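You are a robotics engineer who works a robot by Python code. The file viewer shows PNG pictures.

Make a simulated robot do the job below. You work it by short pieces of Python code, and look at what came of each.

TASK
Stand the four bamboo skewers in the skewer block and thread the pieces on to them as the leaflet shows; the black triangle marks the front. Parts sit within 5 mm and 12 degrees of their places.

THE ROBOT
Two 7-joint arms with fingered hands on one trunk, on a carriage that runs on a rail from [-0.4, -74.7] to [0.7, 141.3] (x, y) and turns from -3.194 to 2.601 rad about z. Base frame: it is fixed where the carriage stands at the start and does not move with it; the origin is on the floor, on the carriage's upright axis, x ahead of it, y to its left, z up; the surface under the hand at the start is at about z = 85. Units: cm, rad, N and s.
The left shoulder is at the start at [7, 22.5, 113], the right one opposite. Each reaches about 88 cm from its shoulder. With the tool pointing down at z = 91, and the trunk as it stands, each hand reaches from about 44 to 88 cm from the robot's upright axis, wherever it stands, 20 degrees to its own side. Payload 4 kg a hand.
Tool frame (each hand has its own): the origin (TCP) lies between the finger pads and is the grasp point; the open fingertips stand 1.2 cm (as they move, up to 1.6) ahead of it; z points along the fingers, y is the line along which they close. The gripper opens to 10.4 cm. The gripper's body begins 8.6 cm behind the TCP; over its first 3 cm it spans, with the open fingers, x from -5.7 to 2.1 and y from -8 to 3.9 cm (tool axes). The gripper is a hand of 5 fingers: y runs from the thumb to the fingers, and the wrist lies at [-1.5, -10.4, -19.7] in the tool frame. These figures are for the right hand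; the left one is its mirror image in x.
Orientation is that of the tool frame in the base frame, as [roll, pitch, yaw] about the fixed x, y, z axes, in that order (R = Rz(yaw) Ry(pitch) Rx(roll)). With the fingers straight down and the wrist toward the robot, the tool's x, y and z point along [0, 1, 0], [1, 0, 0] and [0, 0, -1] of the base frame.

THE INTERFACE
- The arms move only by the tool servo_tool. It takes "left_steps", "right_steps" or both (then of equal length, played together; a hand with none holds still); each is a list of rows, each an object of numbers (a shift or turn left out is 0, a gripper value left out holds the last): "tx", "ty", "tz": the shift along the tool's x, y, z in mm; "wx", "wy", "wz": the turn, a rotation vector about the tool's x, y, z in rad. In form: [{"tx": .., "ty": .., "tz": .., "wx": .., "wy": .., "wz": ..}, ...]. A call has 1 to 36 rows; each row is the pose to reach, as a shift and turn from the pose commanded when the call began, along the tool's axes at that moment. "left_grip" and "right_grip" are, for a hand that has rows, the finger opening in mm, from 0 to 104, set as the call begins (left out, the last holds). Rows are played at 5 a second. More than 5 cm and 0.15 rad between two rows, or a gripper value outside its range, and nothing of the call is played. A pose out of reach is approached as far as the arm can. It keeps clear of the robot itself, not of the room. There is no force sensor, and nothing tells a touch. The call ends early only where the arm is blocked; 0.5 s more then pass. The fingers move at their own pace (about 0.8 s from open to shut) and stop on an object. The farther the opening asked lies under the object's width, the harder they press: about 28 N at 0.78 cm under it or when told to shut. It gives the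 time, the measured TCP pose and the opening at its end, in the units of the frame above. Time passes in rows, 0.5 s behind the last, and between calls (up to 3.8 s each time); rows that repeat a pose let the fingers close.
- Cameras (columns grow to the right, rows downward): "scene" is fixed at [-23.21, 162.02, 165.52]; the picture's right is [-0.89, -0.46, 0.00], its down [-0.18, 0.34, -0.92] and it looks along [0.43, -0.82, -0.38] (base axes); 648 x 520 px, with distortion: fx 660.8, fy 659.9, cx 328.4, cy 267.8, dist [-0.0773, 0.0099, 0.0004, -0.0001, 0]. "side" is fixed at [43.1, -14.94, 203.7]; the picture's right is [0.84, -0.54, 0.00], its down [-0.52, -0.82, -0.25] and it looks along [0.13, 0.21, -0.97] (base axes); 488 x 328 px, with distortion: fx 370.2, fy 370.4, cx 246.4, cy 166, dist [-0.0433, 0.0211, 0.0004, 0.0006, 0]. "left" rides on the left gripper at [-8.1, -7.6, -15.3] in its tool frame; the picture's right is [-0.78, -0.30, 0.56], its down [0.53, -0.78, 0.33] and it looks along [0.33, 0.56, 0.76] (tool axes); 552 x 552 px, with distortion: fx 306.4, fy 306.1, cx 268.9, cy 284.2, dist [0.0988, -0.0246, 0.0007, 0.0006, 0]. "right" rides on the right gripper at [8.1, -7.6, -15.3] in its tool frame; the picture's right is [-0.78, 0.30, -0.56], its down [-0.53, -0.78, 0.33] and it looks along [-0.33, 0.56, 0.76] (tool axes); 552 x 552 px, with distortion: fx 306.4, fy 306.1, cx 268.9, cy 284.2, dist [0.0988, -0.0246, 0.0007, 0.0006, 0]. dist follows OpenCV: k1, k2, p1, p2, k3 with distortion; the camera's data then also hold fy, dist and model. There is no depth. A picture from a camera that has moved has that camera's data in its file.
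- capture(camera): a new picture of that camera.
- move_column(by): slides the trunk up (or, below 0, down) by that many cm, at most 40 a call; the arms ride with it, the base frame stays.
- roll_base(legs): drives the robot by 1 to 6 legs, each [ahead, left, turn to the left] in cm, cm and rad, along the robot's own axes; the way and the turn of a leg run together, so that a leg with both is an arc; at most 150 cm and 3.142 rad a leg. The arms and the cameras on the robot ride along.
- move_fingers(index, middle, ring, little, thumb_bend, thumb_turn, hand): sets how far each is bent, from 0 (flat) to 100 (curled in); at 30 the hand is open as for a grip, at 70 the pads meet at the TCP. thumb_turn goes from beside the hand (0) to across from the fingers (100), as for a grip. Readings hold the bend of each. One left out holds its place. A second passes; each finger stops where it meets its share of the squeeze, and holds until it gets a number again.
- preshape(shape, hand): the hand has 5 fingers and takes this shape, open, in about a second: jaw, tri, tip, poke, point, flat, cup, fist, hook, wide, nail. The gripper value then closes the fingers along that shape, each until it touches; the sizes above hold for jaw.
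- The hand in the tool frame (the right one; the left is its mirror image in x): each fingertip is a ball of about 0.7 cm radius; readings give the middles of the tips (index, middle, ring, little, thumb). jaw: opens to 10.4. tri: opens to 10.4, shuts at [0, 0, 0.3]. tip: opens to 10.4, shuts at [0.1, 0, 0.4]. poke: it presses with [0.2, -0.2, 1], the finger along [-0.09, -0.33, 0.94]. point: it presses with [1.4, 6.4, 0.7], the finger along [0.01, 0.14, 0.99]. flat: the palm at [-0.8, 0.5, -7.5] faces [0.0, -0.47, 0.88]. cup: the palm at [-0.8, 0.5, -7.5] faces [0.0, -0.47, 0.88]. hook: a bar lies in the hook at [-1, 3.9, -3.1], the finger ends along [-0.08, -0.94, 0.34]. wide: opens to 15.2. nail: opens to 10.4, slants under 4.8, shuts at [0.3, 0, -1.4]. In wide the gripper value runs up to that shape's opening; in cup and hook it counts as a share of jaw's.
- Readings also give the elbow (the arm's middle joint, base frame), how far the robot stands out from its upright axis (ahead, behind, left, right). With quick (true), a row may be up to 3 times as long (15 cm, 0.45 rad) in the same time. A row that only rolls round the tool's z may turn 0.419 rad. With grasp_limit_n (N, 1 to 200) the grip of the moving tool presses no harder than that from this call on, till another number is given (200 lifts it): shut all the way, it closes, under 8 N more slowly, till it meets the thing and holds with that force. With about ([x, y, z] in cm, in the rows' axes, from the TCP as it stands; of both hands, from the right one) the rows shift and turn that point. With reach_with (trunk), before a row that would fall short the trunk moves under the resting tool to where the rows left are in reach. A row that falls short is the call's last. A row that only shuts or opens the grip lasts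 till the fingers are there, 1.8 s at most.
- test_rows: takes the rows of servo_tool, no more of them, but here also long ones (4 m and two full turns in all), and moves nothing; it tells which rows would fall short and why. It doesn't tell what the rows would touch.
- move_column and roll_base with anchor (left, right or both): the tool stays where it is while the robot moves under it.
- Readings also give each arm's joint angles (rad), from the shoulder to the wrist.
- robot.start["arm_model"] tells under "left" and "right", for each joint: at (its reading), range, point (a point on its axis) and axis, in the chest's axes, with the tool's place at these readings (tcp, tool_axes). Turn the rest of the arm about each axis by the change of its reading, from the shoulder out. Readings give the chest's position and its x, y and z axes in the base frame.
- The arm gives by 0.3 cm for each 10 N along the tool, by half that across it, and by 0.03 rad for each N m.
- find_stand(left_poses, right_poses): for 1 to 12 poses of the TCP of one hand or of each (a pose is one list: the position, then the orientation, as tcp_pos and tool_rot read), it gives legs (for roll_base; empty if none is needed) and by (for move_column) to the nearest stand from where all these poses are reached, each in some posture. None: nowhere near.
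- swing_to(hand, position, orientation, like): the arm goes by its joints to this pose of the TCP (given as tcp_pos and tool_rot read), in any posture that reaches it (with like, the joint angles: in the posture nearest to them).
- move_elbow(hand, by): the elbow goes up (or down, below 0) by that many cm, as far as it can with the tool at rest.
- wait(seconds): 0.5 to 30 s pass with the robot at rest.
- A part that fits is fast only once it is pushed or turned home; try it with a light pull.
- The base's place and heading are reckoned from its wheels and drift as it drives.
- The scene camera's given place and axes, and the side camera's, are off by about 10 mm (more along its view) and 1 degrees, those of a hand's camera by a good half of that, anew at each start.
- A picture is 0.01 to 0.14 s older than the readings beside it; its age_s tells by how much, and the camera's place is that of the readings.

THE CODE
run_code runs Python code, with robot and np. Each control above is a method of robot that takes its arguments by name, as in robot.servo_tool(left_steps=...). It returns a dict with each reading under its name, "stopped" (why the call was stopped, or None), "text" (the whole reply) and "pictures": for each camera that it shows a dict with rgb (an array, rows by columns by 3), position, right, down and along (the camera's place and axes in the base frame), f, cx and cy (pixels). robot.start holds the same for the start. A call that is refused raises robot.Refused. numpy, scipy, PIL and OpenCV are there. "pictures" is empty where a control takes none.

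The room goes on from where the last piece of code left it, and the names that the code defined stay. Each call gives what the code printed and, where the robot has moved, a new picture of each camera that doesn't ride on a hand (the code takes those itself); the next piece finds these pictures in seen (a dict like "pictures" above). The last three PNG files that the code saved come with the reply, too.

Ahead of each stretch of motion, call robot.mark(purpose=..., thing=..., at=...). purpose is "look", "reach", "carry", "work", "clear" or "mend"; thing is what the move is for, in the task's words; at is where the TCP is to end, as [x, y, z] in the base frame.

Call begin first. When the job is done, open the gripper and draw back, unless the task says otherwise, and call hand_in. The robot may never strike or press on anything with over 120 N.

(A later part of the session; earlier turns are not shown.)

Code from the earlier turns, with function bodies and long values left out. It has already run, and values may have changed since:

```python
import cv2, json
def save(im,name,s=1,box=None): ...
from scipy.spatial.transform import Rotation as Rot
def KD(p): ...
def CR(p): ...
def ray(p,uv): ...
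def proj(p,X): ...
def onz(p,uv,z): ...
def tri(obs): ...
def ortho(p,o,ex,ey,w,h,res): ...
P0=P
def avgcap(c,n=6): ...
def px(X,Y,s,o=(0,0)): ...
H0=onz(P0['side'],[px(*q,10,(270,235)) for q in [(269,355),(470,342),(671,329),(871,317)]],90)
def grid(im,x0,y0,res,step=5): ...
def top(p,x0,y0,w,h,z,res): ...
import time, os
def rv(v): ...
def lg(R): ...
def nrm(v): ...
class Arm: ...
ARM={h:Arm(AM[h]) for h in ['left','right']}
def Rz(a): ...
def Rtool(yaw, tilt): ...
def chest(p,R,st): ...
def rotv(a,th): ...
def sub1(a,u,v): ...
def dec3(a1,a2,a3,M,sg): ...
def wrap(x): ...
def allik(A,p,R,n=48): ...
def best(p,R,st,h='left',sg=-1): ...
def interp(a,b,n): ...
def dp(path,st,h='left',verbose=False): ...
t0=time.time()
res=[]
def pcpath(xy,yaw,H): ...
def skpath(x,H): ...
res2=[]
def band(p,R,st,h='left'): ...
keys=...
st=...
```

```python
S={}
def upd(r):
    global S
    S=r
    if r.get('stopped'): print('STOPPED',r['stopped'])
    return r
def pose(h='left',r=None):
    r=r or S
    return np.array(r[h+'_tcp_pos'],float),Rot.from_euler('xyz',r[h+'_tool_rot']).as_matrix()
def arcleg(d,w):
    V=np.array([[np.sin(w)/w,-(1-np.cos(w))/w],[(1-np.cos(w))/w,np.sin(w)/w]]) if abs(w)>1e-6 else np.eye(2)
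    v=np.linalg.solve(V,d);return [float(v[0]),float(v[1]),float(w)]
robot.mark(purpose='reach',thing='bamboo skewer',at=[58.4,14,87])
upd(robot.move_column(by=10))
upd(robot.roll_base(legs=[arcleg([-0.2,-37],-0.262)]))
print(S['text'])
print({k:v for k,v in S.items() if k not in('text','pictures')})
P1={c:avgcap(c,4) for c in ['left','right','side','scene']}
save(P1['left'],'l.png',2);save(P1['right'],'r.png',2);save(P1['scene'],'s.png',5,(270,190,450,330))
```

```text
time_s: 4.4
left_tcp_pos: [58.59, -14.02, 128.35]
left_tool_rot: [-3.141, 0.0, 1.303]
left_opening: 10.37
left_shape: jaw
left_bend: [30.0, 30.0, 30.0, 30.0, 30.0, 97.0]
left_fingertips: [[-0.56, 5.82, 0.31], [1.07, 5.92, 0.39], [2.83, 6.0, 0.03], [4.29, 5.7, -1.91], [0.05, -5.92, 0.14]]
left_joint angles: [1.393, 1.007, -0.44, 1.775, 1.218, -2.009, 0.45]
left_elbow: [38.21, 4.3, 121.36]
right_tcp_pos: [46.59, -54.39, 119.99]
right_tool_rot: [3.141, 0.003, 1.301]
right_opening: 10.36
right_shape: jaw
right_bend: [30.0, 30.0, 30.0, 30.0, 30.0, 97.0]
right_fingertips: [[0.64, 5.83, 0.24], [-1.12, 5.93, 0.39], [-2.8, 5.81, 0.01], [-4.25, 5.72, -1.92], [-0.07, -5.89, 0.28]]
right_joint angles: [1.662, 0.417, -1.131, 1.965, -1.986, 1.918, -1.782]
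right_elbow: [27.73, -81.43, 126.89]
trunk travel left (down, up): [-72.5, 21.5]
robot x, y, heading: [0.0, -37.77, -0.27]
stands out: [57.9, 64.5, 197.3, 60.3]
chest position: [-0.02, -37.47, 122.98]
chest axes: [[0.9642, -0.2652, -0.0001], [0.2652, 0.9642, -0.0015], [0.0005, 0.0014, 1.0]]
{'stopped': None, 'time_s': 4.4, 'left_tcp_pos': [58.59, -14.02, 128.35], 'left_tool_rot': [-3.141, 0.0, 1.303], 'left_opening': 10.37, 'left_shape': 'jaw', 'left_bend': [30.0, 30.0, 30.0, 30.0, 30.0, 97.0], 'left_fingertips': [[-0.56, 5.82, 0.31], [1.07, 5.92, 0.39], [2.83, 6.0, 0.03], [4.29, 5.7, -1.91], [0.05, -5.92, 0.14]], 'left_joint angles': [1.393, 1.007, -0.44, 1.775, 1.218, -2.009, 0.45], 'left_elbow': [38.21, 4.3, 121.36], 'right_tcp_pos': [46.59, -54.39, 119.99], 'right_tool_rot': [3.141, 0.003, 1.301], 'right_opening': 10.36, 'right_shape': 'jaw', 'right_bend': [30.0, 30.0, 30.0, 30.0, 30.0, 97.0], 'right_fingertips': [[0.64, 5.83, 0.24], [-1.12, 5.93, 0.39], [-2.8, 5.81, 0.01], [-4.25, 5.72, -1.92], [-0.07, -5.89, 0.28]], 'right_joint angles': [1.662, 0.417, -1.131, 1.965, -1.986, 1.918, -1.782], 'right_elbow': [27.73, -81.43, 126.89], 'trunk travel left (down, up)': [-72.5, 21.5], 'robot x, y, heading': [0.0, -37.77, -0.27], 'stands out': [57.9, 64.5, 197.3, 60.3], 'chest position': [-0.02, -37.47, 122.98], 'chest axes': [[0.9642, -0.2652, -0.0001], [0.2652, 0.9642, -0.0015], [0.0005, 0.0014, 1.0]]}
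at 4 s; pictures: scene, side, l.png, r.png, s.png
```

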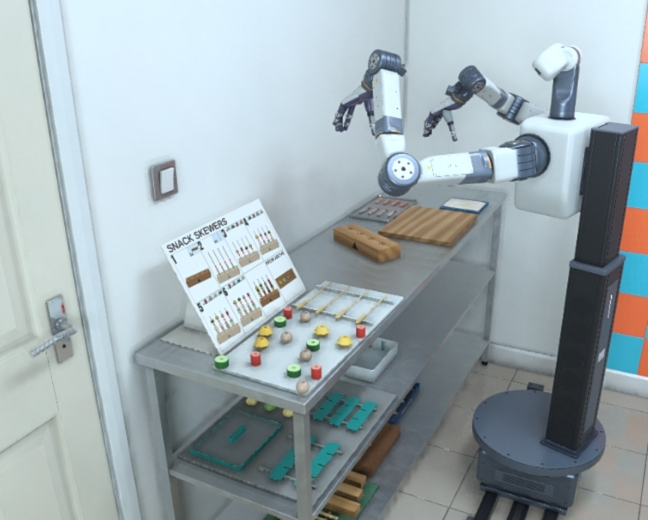

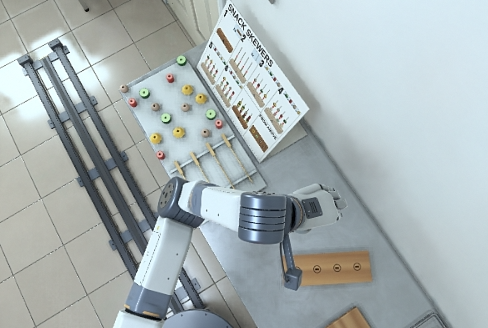

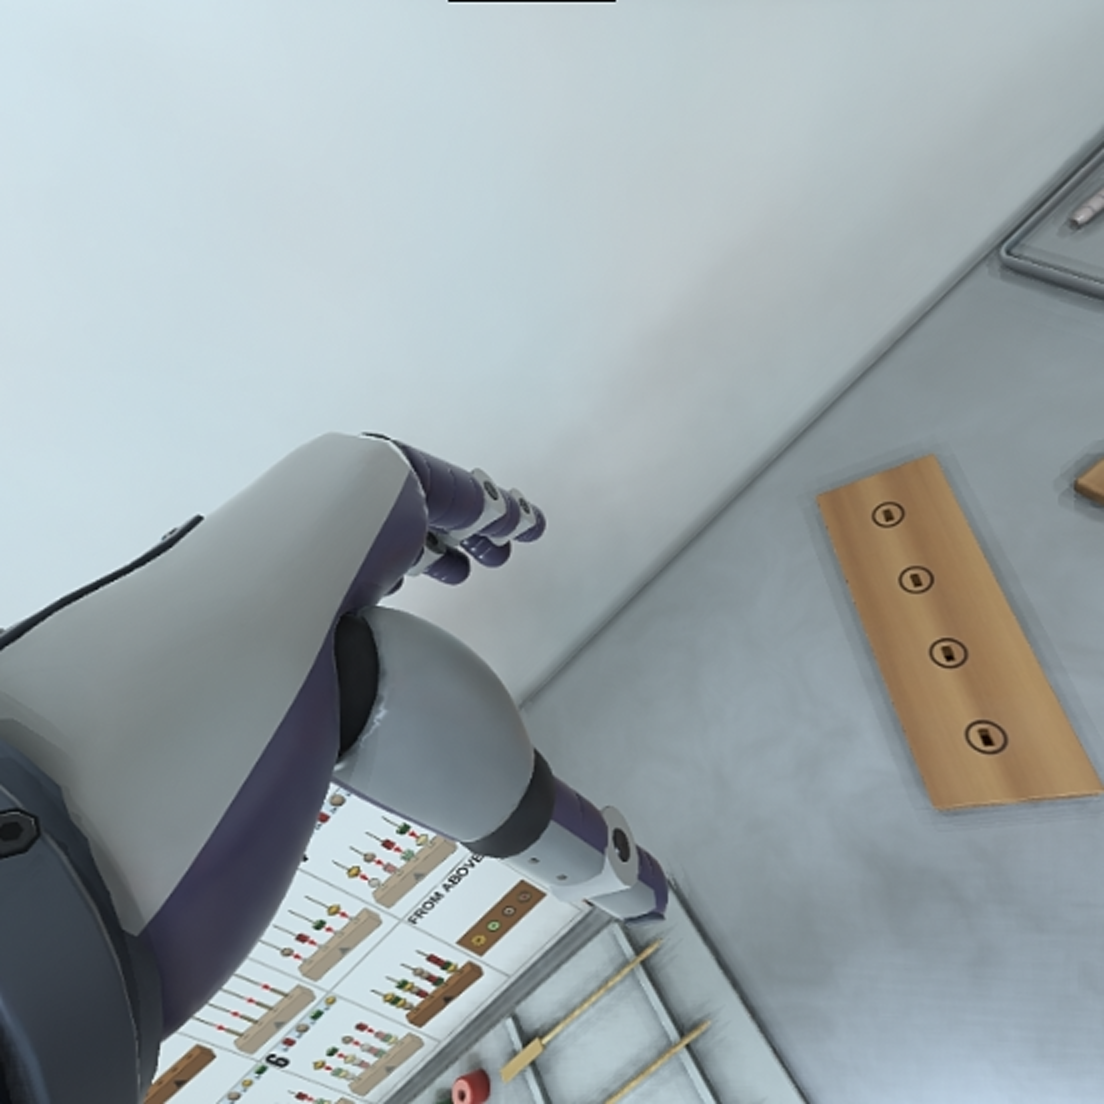

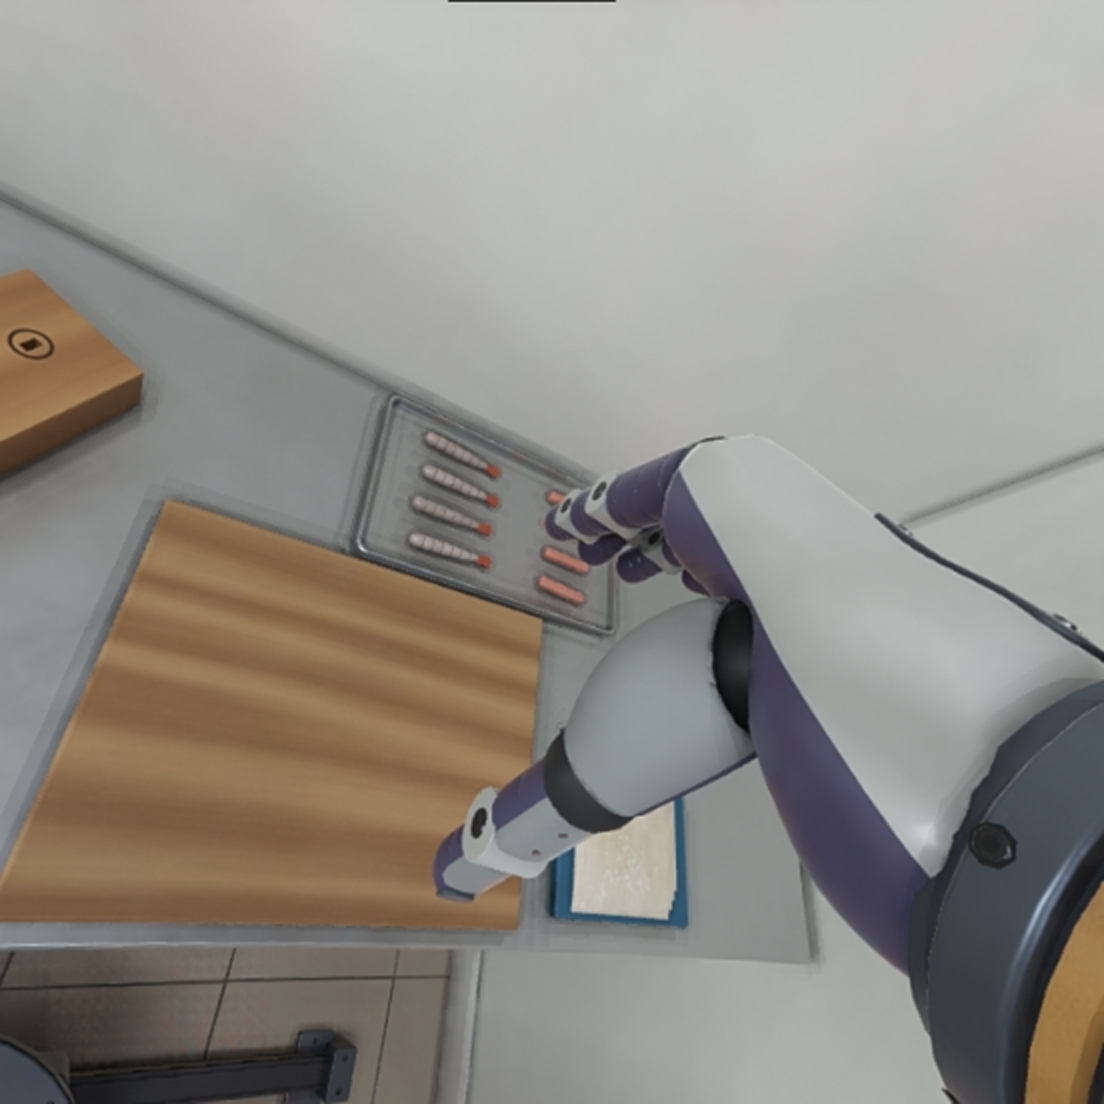

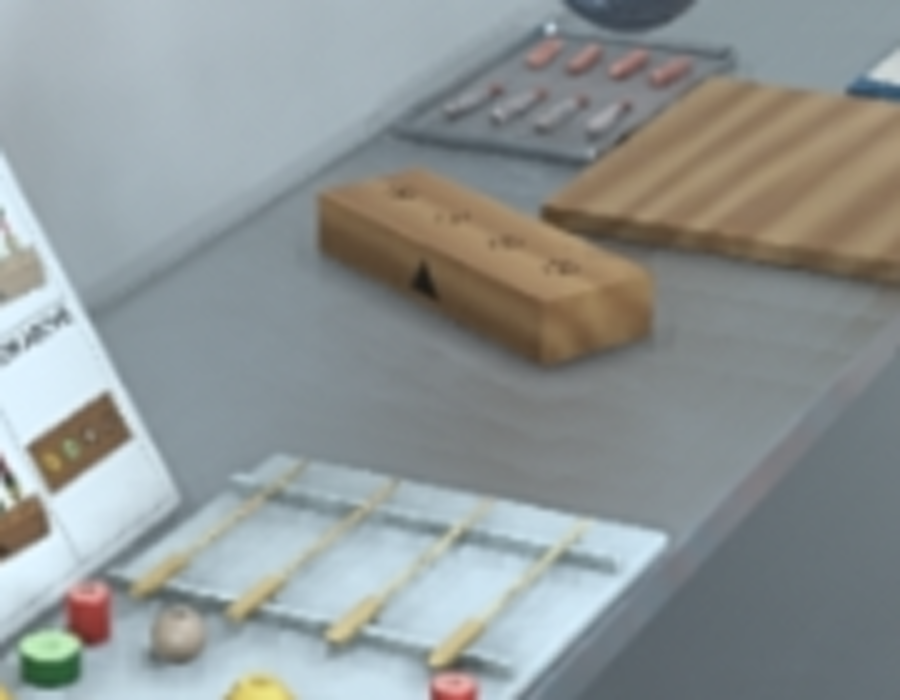

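```python
upd(robot.preshape(shape='tri',hand='left'))
print({k:v for k,v in S.items() if k.startswith('left')})
p=avgcap('left',3);save(p,'l.png',2);P1['left2']=p
save(avgcap('scene',3),'s.png',6,(310,50,430,160))
# look pose for the right camera
CAMT={}
for h in ['left','right']:
    ps=[]
    for i in range(3):
        r=robot.capture(camera=h);q=r['pictures'][h];t,R=pose(h,r) if h+'_tcp_pos' in r else pose(h)
        ps.append((R.T@(q['position']-t),CR(q)@R))
    CAMT[h]=(np.mean([a for a,b in ps],0),Rot.from_matrix(np.mean([b for a,b in ps],0)).as_matrix());print(h,[a for a,b in ps],CAMT[h][1].round(4).tolist())
print(r.keys())
```

```text
{'left_tcp_pos': [58.52, -14.31, 128.42], 'left_tool_rot': [-3.141, -0.001, 1.303], 'left_opening': 10.18, 'left_shape': 'tri', 'left_bend': [31.0, 30.0, 92.0, 92.0, 30.0, 97.0], 'left_fingertips': [[-0.91, 5.8, 0.28], [0.94, 5.84, 0.37], [2.64, -0.63, -5.02], [3.74, -0.89, -5.5], [0.05, -5.92, 0.14]], 'left_joint angles': [1.393, 1.007, -0.44, 1.775, 1.218, -2.009, 0.45], 'left_elbow': [38.47, 4.64, 121.57]}
left [array([ -8.01,  -7.8 , -15.25]), array([ -8.01,  -7.8 , -15.25]), array([ -8.01,  -7.8 , -15.25])] [[-0.7765, -0.2966, 0.5559], [0.5348, -0.7767, 0.3327], [0.3331, 0.5556, 0.7618]]
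right [array([  8.18,  -7.52, -15.43]), array([  8.18,  -7.52, -15.43]), array([  8.18,  -7.52, -15.43])] [[-0.7767, 0.2966, -0.5557], [-0.5351, -0.7762, 0.3335], [-0.3324, 0.5563, 0.7616]]
dict_keys(['stopped', 'text', 'taken', 'pictures'])
at 5 s; pictures: scene, side, l.png, s.png
```

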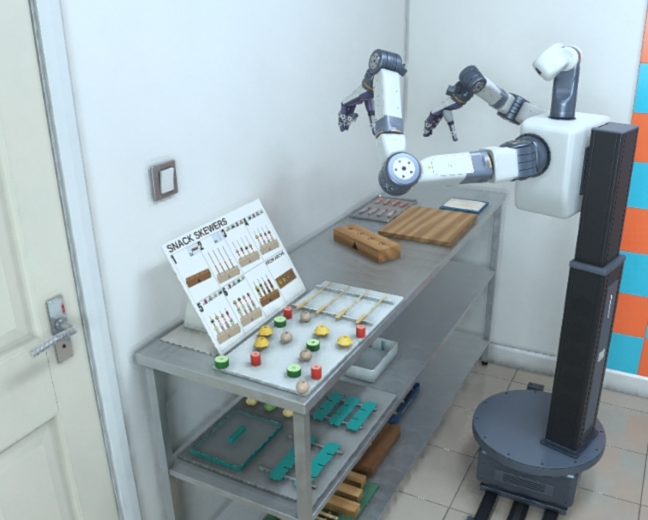

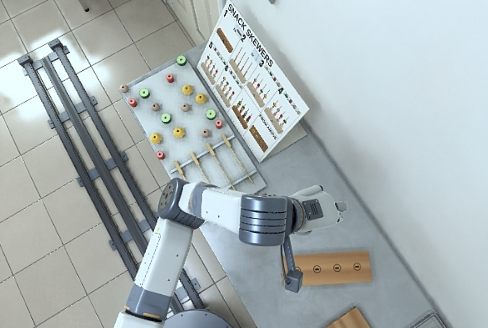

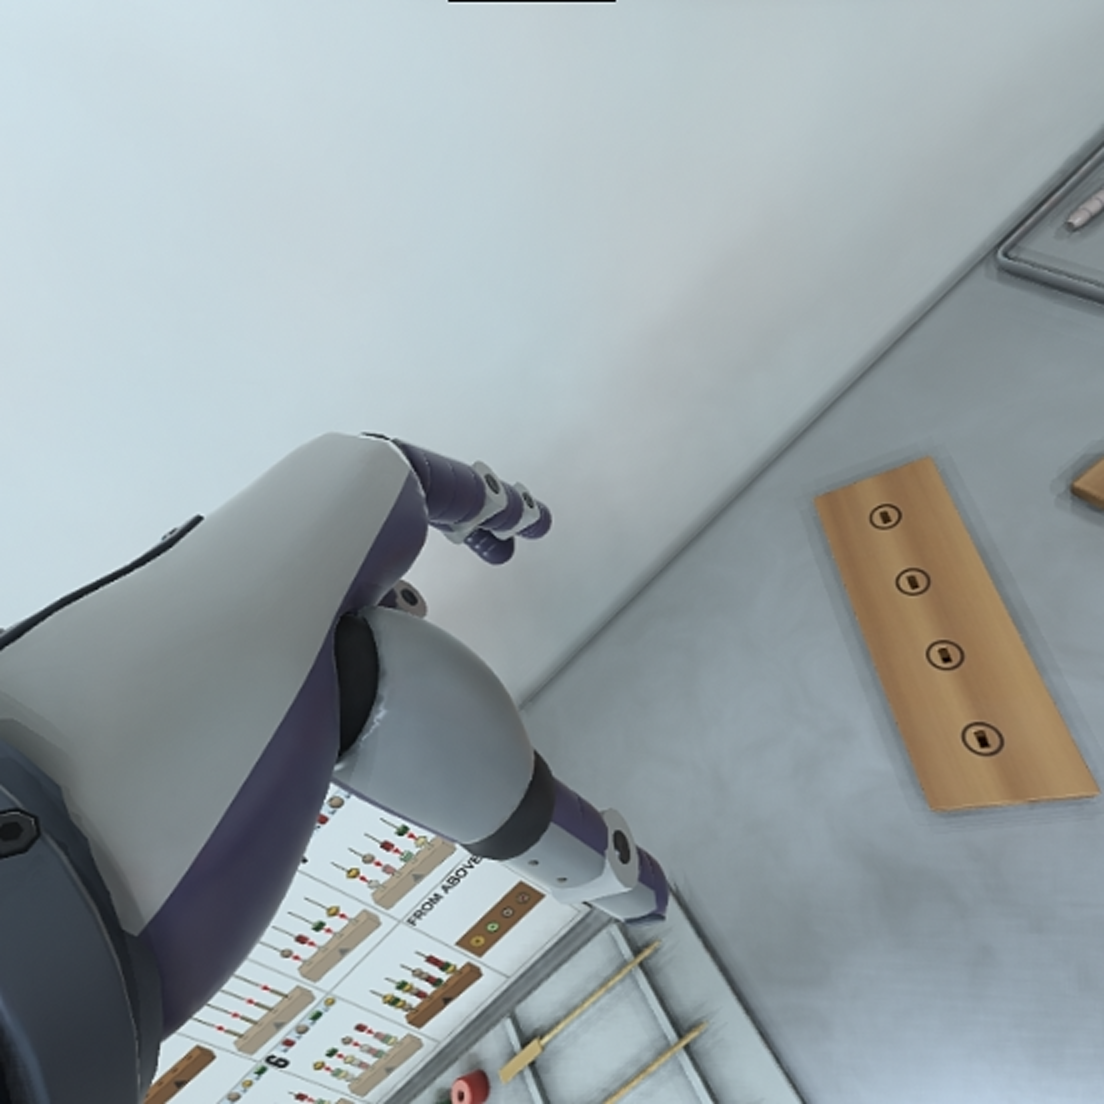

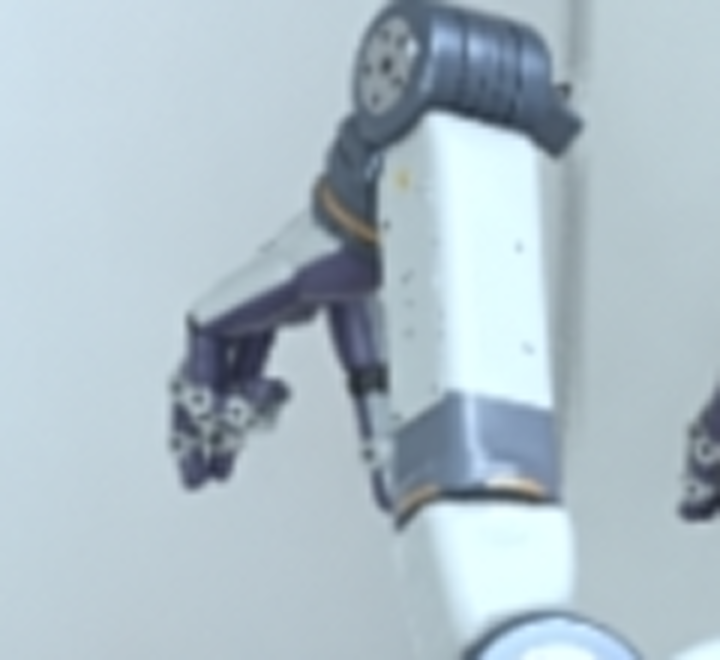

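```python
for k in ['left','left2']: print(P1[k]['position'],CR(P1[k]).round(4).tolist())
print(r['text'],r['taken'])
def fkw(h,r=None):
    r=r or S
    t,R,ps,ax=ARM[h].fk(np.array(r[h+'_joint angles']));Rc=Rot.from_matrix(np.array(r['chest axes']).T).as_matrix()
    return Rc@t+r['chest position'],Rc@R
print(S['text'])
for h in ['left','right']:
    t,R=fkw(h);print(t,pose(h)[0],lg(R@pose(h)[1].T)*1000)
    print(R.T@(robot.capture(camera=h)['pictures'][h]['position']-t))
a=cv2.cvtColor(P1['left']['rgb'],cv2.COLOR_RGB2GRAY);b=cv2.cvtColor(P1['left2']['rgb'],cv2.COLOR_RGB2GRAY)
pts=np.float32([[444,257],[458,290],[474,326],[492,368],[235,543],[200,430],[220,495],[310,420],[10,415],[540,105],[330,472]])
n,st_,e=cv2.calcOpticalFlowPyrLK(a,b,pts,None,winSize=(21,21));print(n-pts)
```

```text
[ 48.84 -19.7  143.51] [[-0.4923, -0.6699, -0.5558], [-0.6083, 0.7215, -0.3308], [0.6225, 0.1752, -0.7627]]
[ 48.88 -19.99 143.67] [[-0.4917, -0.6698, -0.5565], [-0.6076, 0.7216, -0.3317], [0.6237, 0.1751, -0.7617]]
taken 
time_s: 5.3
left_tcp_pos: [58.52, -14.31, 128.42]
left_tool_rot: [-3.141, -0.001, 1.303]
left_opening: 10.18
left_shape: tri
left_bend: [31.0, 30.0, 92.0, 92.0, 30.0, 97.0]
left_fingertips: [[-0.91, 5.8, 0.28], [0.94, 5.84, 0.37], [2.64, -0.63, -5.02], [3.74, -0.89, -5.5], [0.05, -5.92, 0.14]]
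left_joint angles: [1.393, 1.007, -0.44, 1.775, 1.218, -2.009, 0.45]
left_elbow: [38.47, 4.64, 121.57]
right_tcp_pos: [46.41, -54.59, 119.93]
right_tool_rot: [3.141, 0.001, 1.301]
right_opening: 10.36
right_shape: jaw
right_bend: [30.0, 30.0, 30.0, 30.0, 30.0, 97.0]
right_fingertips: [[0.64, 5.83, 0.24], [-1.12, 5.93, 0.39], [-2.8, 5.81, 0.01], [-4.25, 5.72, -1.92], [-0.07, -5.89, 0.28]]
right_joint angles: [1.662, 0.417, -1.131, 1.965, -1.986, 1.918, -1.782]
right_elbow: [27.84, -81.34, 126.84]
trunk travel left (down, up): [-72.5, 21.5]
robot x, y, heading: [-0.16, -38.2, -0.264]
stands out: [57.9, 64.6, 197.4, 60.2]
chest position: [-0.1, -37.84, 122.94]
chest axes: [[0.9641, -0.2655, 0.0001], [0.2655, 0.9641, 0.0002], [-0.0001, -0.0002, 1.0]]
[ 58.52 -14.31 128.32] [ 58.52 -14.31 128.42] [ 0.08  0.53 -0.32]
[ -8.01  -7.81 -15.35]
[ 46.54 -54.62 119.95] [ 46.41 -54.59 119.93] [1.26 0.43 2.52]
[  8.22  -7.65 -15.39]
[[-1.46  1.06]
 [-1.58  1.  ]
 [-1.63  0.99]
 [-1.8   0.93]
 [-0.44  0.31]
 [-0.55  0.7 ]
 [-0.48  0.49]
 [ 0.17  0.89]
 [ 0.01 -0.  ]
 [-1.93  1.47]
 [-0.75  0.53]]
at 5 s; pictures: none, as the robot has not moved
```

```python
CAMT={'left':(np.array([-8.1,-7.6,-15.3]),CAMT['left'][1]),'right':(np.array([8.1,-7.6,-15.3]),CAMT['right'][1])}
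def campose(h,t,R):
    c,Rc=CAMT[h];p=dict(P0[h]);M=Rc@R.T;p.update(position=t+R@c,right=M[0],down=M[1],along=M[2]);return p
maskR=np.zeros((552,552),np.uint8)
cv2.fillPoly(maskR,[(np.array([(545,520),(600,475),(700,440),(760,435),(880,515),(1104,650),(1104,1104),(940,1104),(900,965),(760,780),(680,800),(560,865),(470,900),(435,880),(440,850),(550,745),(570,700),(620,630),(690,600),(620,582),(585,562)])/2).astype(np.int32)],1)
dtR=cv2.distanceTransform(1-maskR,cv2.DIST_L2,3)
U=nrm(H0[3]-H0[0]);Nn=np.array([-U[1],U[0],0]);Zv=np.array([0,0,1.])
tg=np.array([H0[i]+Zv*dz+U*du for i in (0,3) for dz in (0,8,16,21) for du in(-2,2)])
st1=(-38,-15.4,123);tR,RR=pose('right');qR=np.array(S['right_joint angles'])
rng=np.random.default_rng(0);cand=[]
Cb=H0.mean(0)
for it in range(40000):
    az=np.radians(rng.uniform(45,75));d=rng.uniform(22,32);z=rng.uniform(104,120)
    c=Cb-d*(np.cos(az)*U+np.sin(az)*Nn);c[2]=z
    R=Rz(rng.uniform(-0.3,1.8))@rv(rng.normal(0,.45,3))@RR;t=c-R@CAMT['right'][0]
    hp=t+np.array([[0,6,1],[-4,6,-1],[0,-6,1],[0,7,-5],[-5,6,-5]])@R.T
    if hp[:,2].min()<93: continue
    cl=min(np.linalg.norm((hp-H0[i])[:,:2],axis=1).min() for i in range(4))
    if cl<11: continue
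    p=campose('right',t,R)
    if ((tg-c)@p['along']).min()<8: continue
    uv=proj(p,tg)
    m=min(uv.min(),552-uv.max())
    if m<15: continue
    m=min(m,dtR[uv[:,1].astype(int),uv[:,0].astype(int)].min())
    if m<15: continue
    cand.append((np.linalg.norm(lg(R@RR.T)),m,cl,np.degrees(az),d,z,t,R))
print(len(cand));cand.sort(key=lambda a:a[0]+0.04*a[4]+0.02*a[5])
good=[]
for c in cand[:60]:
    o=allik(ARM['right'],*chest(c[6],c[7],st1))
    if o is None: continue
    o=o[(o[:,7]>0.1)&(o[:,5]>0)]
    if not len(o): continue
    b=o[np.linalg.norm(o[:,:7]-qR,axis=1).argmin()]
    good.append(c);print(np.array(c[:6]),c[6],Rot.from_matrix(c[7]).as_euler('xyz'),b[:8])
    if len(good)>11: break
```

```text
38
[  0.53  20.76  13.71  45.39  28.04 115.66] [ 46.99 -39.68 101.01] [ 2.86 -0.38  1.59] [ 1.53  0.32 -1.8   2.16 -2.75  1.24 -1.11  0.12]
[  0.63  22.07  11.71  50.37  25.65 118.47] [ 47.   -37.48 101.7 ] [ 3.08 -0.6   1.51] [ 1.07  0.34 -1.3   2.09 -2.6   1.26 -1.49  0.26]
[  0.52  45.33  14.91  47.73  28.92 119.91] [ 46.86 -41.81 105.71] [ 2.87 -0.23  1.71] [ 1.26  0.37 -1.35  2.18 -2.6   1.41 -1.73  0.26]
[  0.62  25.6   12.46  50.75  27.15 118.98] [ 49.36 -40.98 104.78] [ 2.87 -0.22  1.85] [ 1.24  0.38 -1.32  2.07 -2.53  1.23 -1.92  0.33]
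[  0.61  19.85  15.05  59.98  27.16 119.86] [ 47.56 -42.85 103.05] [ 3.08 -0.43  1.75] [ 1.19  0.47 -1.27  2.05 -2.28  1.15 -1.9   0.47]
[  0.65  16.27  11.01  45.21  27.46 117.15] [ 49.94 -39.05 104.73] [ 2.72 -0.24  1.8 ] [ 1.78  0.27 -1.95  2.1  -2.76  1.05 -1.12  0.1 ]
[  0.55  20.16  16.18  49.95  29.99 119.34] [ 46.81 -42.83 105.55] [ 2.81 -0.29  1.68] [ 1.23  0.43 -1.37  2.23 -2.71  1.38 -1.63  0.15]
[  0.59  19.17  14.84  51.07  29.81 119.71] [ 45.26 -41.32 104.14] [ 2.96 -0.33  1.79] [ 1.23  0.44 -1.33  2.18 -2.46  1.26 -1.79  0.34]
[  0.63  16.43  14.34  53.61  29.08 119.6 ] [ 45.97 -40.64 103.7 ] [ 2.96 -0.5   1.69] [ 1.07  0.43 -1.23  2.17 -2.55  1.24 -1.7   0.31]
[  0.63  20.54  15.18  50.62  31.46 115.98] [ 44.41 -40.77 100.94] [ 2.88 -0.42  1.76] [ 1.02  0.46 -1.31  2.23 -2.71  1.22 -1.72  0.15]
[  0.67  15.69  14.89  48.26  30.66 117.64] [ 47.2  -43.02 105.4 ] [ 2.83 -0.01  1.9 ] [ 1.38  0.41 -1.46  2.19 -2.59  1.31 -1.92  0.28]
[  0.7   15.03  12.    45.06  30.27 117.92] [ 42.14 -35.28 101.45] [ 3.05 -0.66  1.54] [ 0.94  0.32 -1.29  2.22 -2.75  1.32 -1.44  0.12]
at 5 s; pictures: none, as the robot has not moved
```

```python
from scipy.interpolate import PchipInterpolator
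def evalR(t,R):
    p=campose('right',t,R);c=p['position']
    hp=t+np.array([[0,6,1],[-4,6,-1],[0,-6,1],[0,7,-5],[-5,6,-5]])@R.T
    cl=min(np.linalg.norm((hp-H0[i])[:,:2],axis=1).min() for i in range(4))
    uv=proj(p,tg);m=min(uv.min(),552-uv.max())
    if m<18 or cl<11.5 or hp[:,2].min()<93: return 1e9
    m=min(m,dtR[uv[:,1].astype(int),uv[:,0].astype(int)].min())
    v=Cb-c;az=np.degrees(np.arctan2(v@Nn,v@U));d=np.linalg.norm(v[:2])
    if m<18 or az<50: return 1e9
    o=allik(ARM['right'],*chest(t,R,st1))
    if o is None: return 1e9
    o=o[(o[:,7]>0.25)&(o[:,5]>0)&(np.abs(o[:,:7]-qR).max(1)<1.0)]
    if not len(o): return 1e9
    return c[2]+0.8*d
bt,bR=good[1][6],good[1][7];bv=evalR(bt,bR)
for it in range(6000):
    t=bt+rng.normal(0,.6,3);R=rv(rng.normal(0,.03,3))@bR;v=evalR(t,R)
    if v<bv: bt,bR,bv=t,R,v
print(bt,Rot.from_matrix(bR).as_euler('xyz'),campose('right',bt,bR)['position'],bv)
CMD={h:((pose(h)[0]+fkw(h)[0])/2,pose(h)[1]) for h in ['left','right']}
def plan(h,wps,v=4.0,w=0.13,n=None,ease=2.0):
    t0,R0=CMD[h];pts=[np.r_[t0,0,0,0]]+[np.r_[np.array(t,float),lg(R0.T@R)] for t,R in wps];pts=np.array(pts)
    d=np.maximum(np.maximum(np.linalg.norm(np.diff(pts[:,:3],axis=0),axis=1)/v,np.linalg.norm(np.diff(pts[:,3:],axis=0),axis=1)/w),1e-4)
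    s=np.r_[0,np.cumsum(d)]
    f=PchipInterpolator(s,pts) if len(pts)>2 else (lambda x:pts[0]+np.outer(np.atleast_1d(x)/s[-1],pts[1]-pts[0]))
    N=n or max(1,int(np.ceil(s[-1]+(ease-0.5 if s[-1]>1.5 else 0))))
    while True:
        k=np.arange(N)+.5;vel=np.minimum(1,np.minimum(k+.3,N-k+.3)/(ease+.3));u=np.cumsum(vel)/vel.sum()*s[-1]
        q=np.array(f(u));dd=np.diff(np.r_[pts[:1],q],axis=0)
        if np.linalg.norm(dd[:,:3],axis=1).max()<4.9 and np.linalg.norm(dd[:,3:],axis=1).max()<0.147: break
        N+=1
    return [(x[:3],R0@rv(x[3:])) for x in q]
def rows(h,ps):
    t0,R0=CMD[h];out=[]
    for t,R in ps:
        d=R0.T@(t-t0)*10;w=lg(R0.T@R);out.append(dict(tx=float(d[0]),ty=float(d[1]),tz=float(d[2]),wx=float(w[0]),wy=float(w[1]),wz=float(w[2])))
    return out
def play(L=None,Rr=None,**kw):
    a={}
    if L is not None:a['left_steps']=rows('left',L)
    if Rr is not None:a['right_steps']=rows('right',Rr)
    r=upd(robot.servo_tool(**a,**kw))
    for h,ps in (('left',L),('right',Rr)):
        if ps is not None:
            CMD[h]=(np.array(ps[-1][0],float),ps[-1][1]);t,R=pose(h);tf,Rf=fkw(h)
            print(h,'n',len(ps),'cmd',CMD[h][0],'read-cmd',t-CMD[h][0],'rot mrad',(lg(R@CMD[h][1].T)*1000).round(1),'open',r[h+'_opening'],'q',r[h+'_joint angles'],'elbow',r[h+'_elbow'],'chest z',r['chest position'][2])
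    extra=[l for l in r['text'].split('\n') if l.split(':')[0] not in r]
    if extra: print(extra)
    return r
def test(L=None,Rr=None):
    a={}
    if L is not None:a['left_steps']=rows('left',L)
    if Rr is not None:a['right_steps']=rows('right',Rr)
    r=robot.test_rows(**a);print(r['text']);return r
L=plan('left',[([57,4,113],Rtool(-5,0)),([57.5,14.3,101],Rtool(0,0))]);Rr=plan('right',[(bt,bR)],n=len(L))
print(len(L),len(Rr));tr=test(L,Rr);print(tr.keys())
```

```text
[ 48.05 -38.72  99.95] [ 2.98 -0.48  1.66] [ 38.11 -38.87 116.03] 136.8124887185001
12 12
every row is in reach
left fingertips at the last pose, as now bent (base frame): [[63.2, 13.5, 100.7], [63.3, 15.3, 100.6], [56.7, 17.0, 106.0], [56.5, 18.1, 106.5], [51.5, 14.4, 100.8]]
right fingertips at the last pose, as now bent (base frame): [[53.8, -37.8, 100.8], [54.0, -39.2, 100.0], [54.1, -40.9, 99.5], [53.8, -43.2, 100.5], [42.2, -38.6, 99.0]]
dict_keys(['stopped', 'text', 'every row is in reach', 'left fingertips at the last pose, as now bent (base frame)', 'right fingertips at the last pose, as now bent (base frame)', 'pictures'])
at 5 s; pictures: scene, side
```

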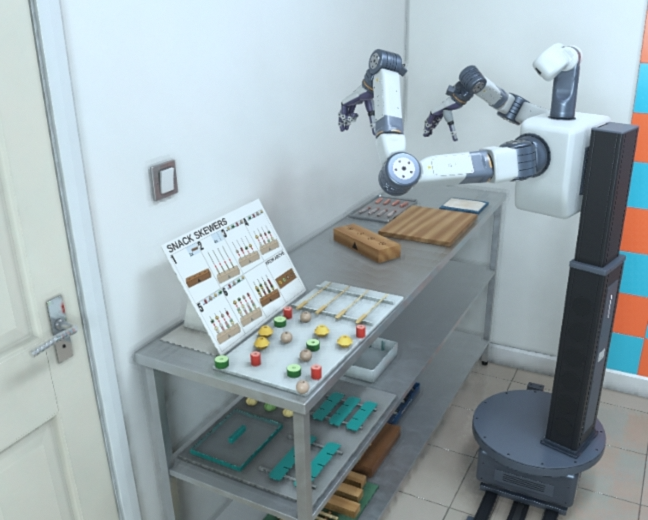

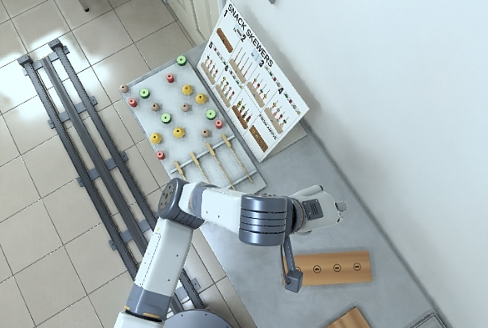

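```python
VIEWS={}
def snap(name,c,n=4):
    p=avgcap(c,n);p['cam']=c;p['S']={k:v for k,v in S.items() if k not in('pictures','text')}
    if c in CMD: p['cmd']=CMD[c]
    VIEWS[name]=p;return p
P1['left2'].update(cam='left',S={k:v for k,v in S.items() if k not in('pictures','text')},cmd=CMD['left']);VIEWS['L1']=P1['left2']
robot.mark(purpose='reach',thing='bamboo skewer',at=[58.4,14.3,87])
play(L,Rr,left_grip=24)
print(S['left_fingertips'])
save(snap('L2','left'),'l.png',2);save(snap('R2','right'),'r.png',2)
```

```text
left n 12 cmd [ 57.5  14.3 101. ] read-cmd [ 0.01  0.14 -0.07] rot mrad [ 1.   2.6 -2.8] open 2.43 q [0.871, 1.857, -1.152, 1.62, 1.703, -0.665, 0.07] elbow [16.31, 15.54, 128.59] chest z 123.03
right n 12 cmd [ 48.05 -38.72  99.95] read-cmd [-0.04 -0.07  0.1 ] rot mrad [1.1 1.8 2.1] open 10.38 q [1.204, 0.394, -1.456, 2.051, -2.595, 1.108, -1.55] elbow [26.62, -80.11, 111.72] chest z 123.03
[[-0.92, 1.93, 0.43], [0.89, 1.91, 0.43], [2.47, -0.66, -5.55], [3.6, -0.77, -6.2], [0.01, -1.99, 0.34]]
at 8 s; pictures: scene, side, l.png, r.png
```

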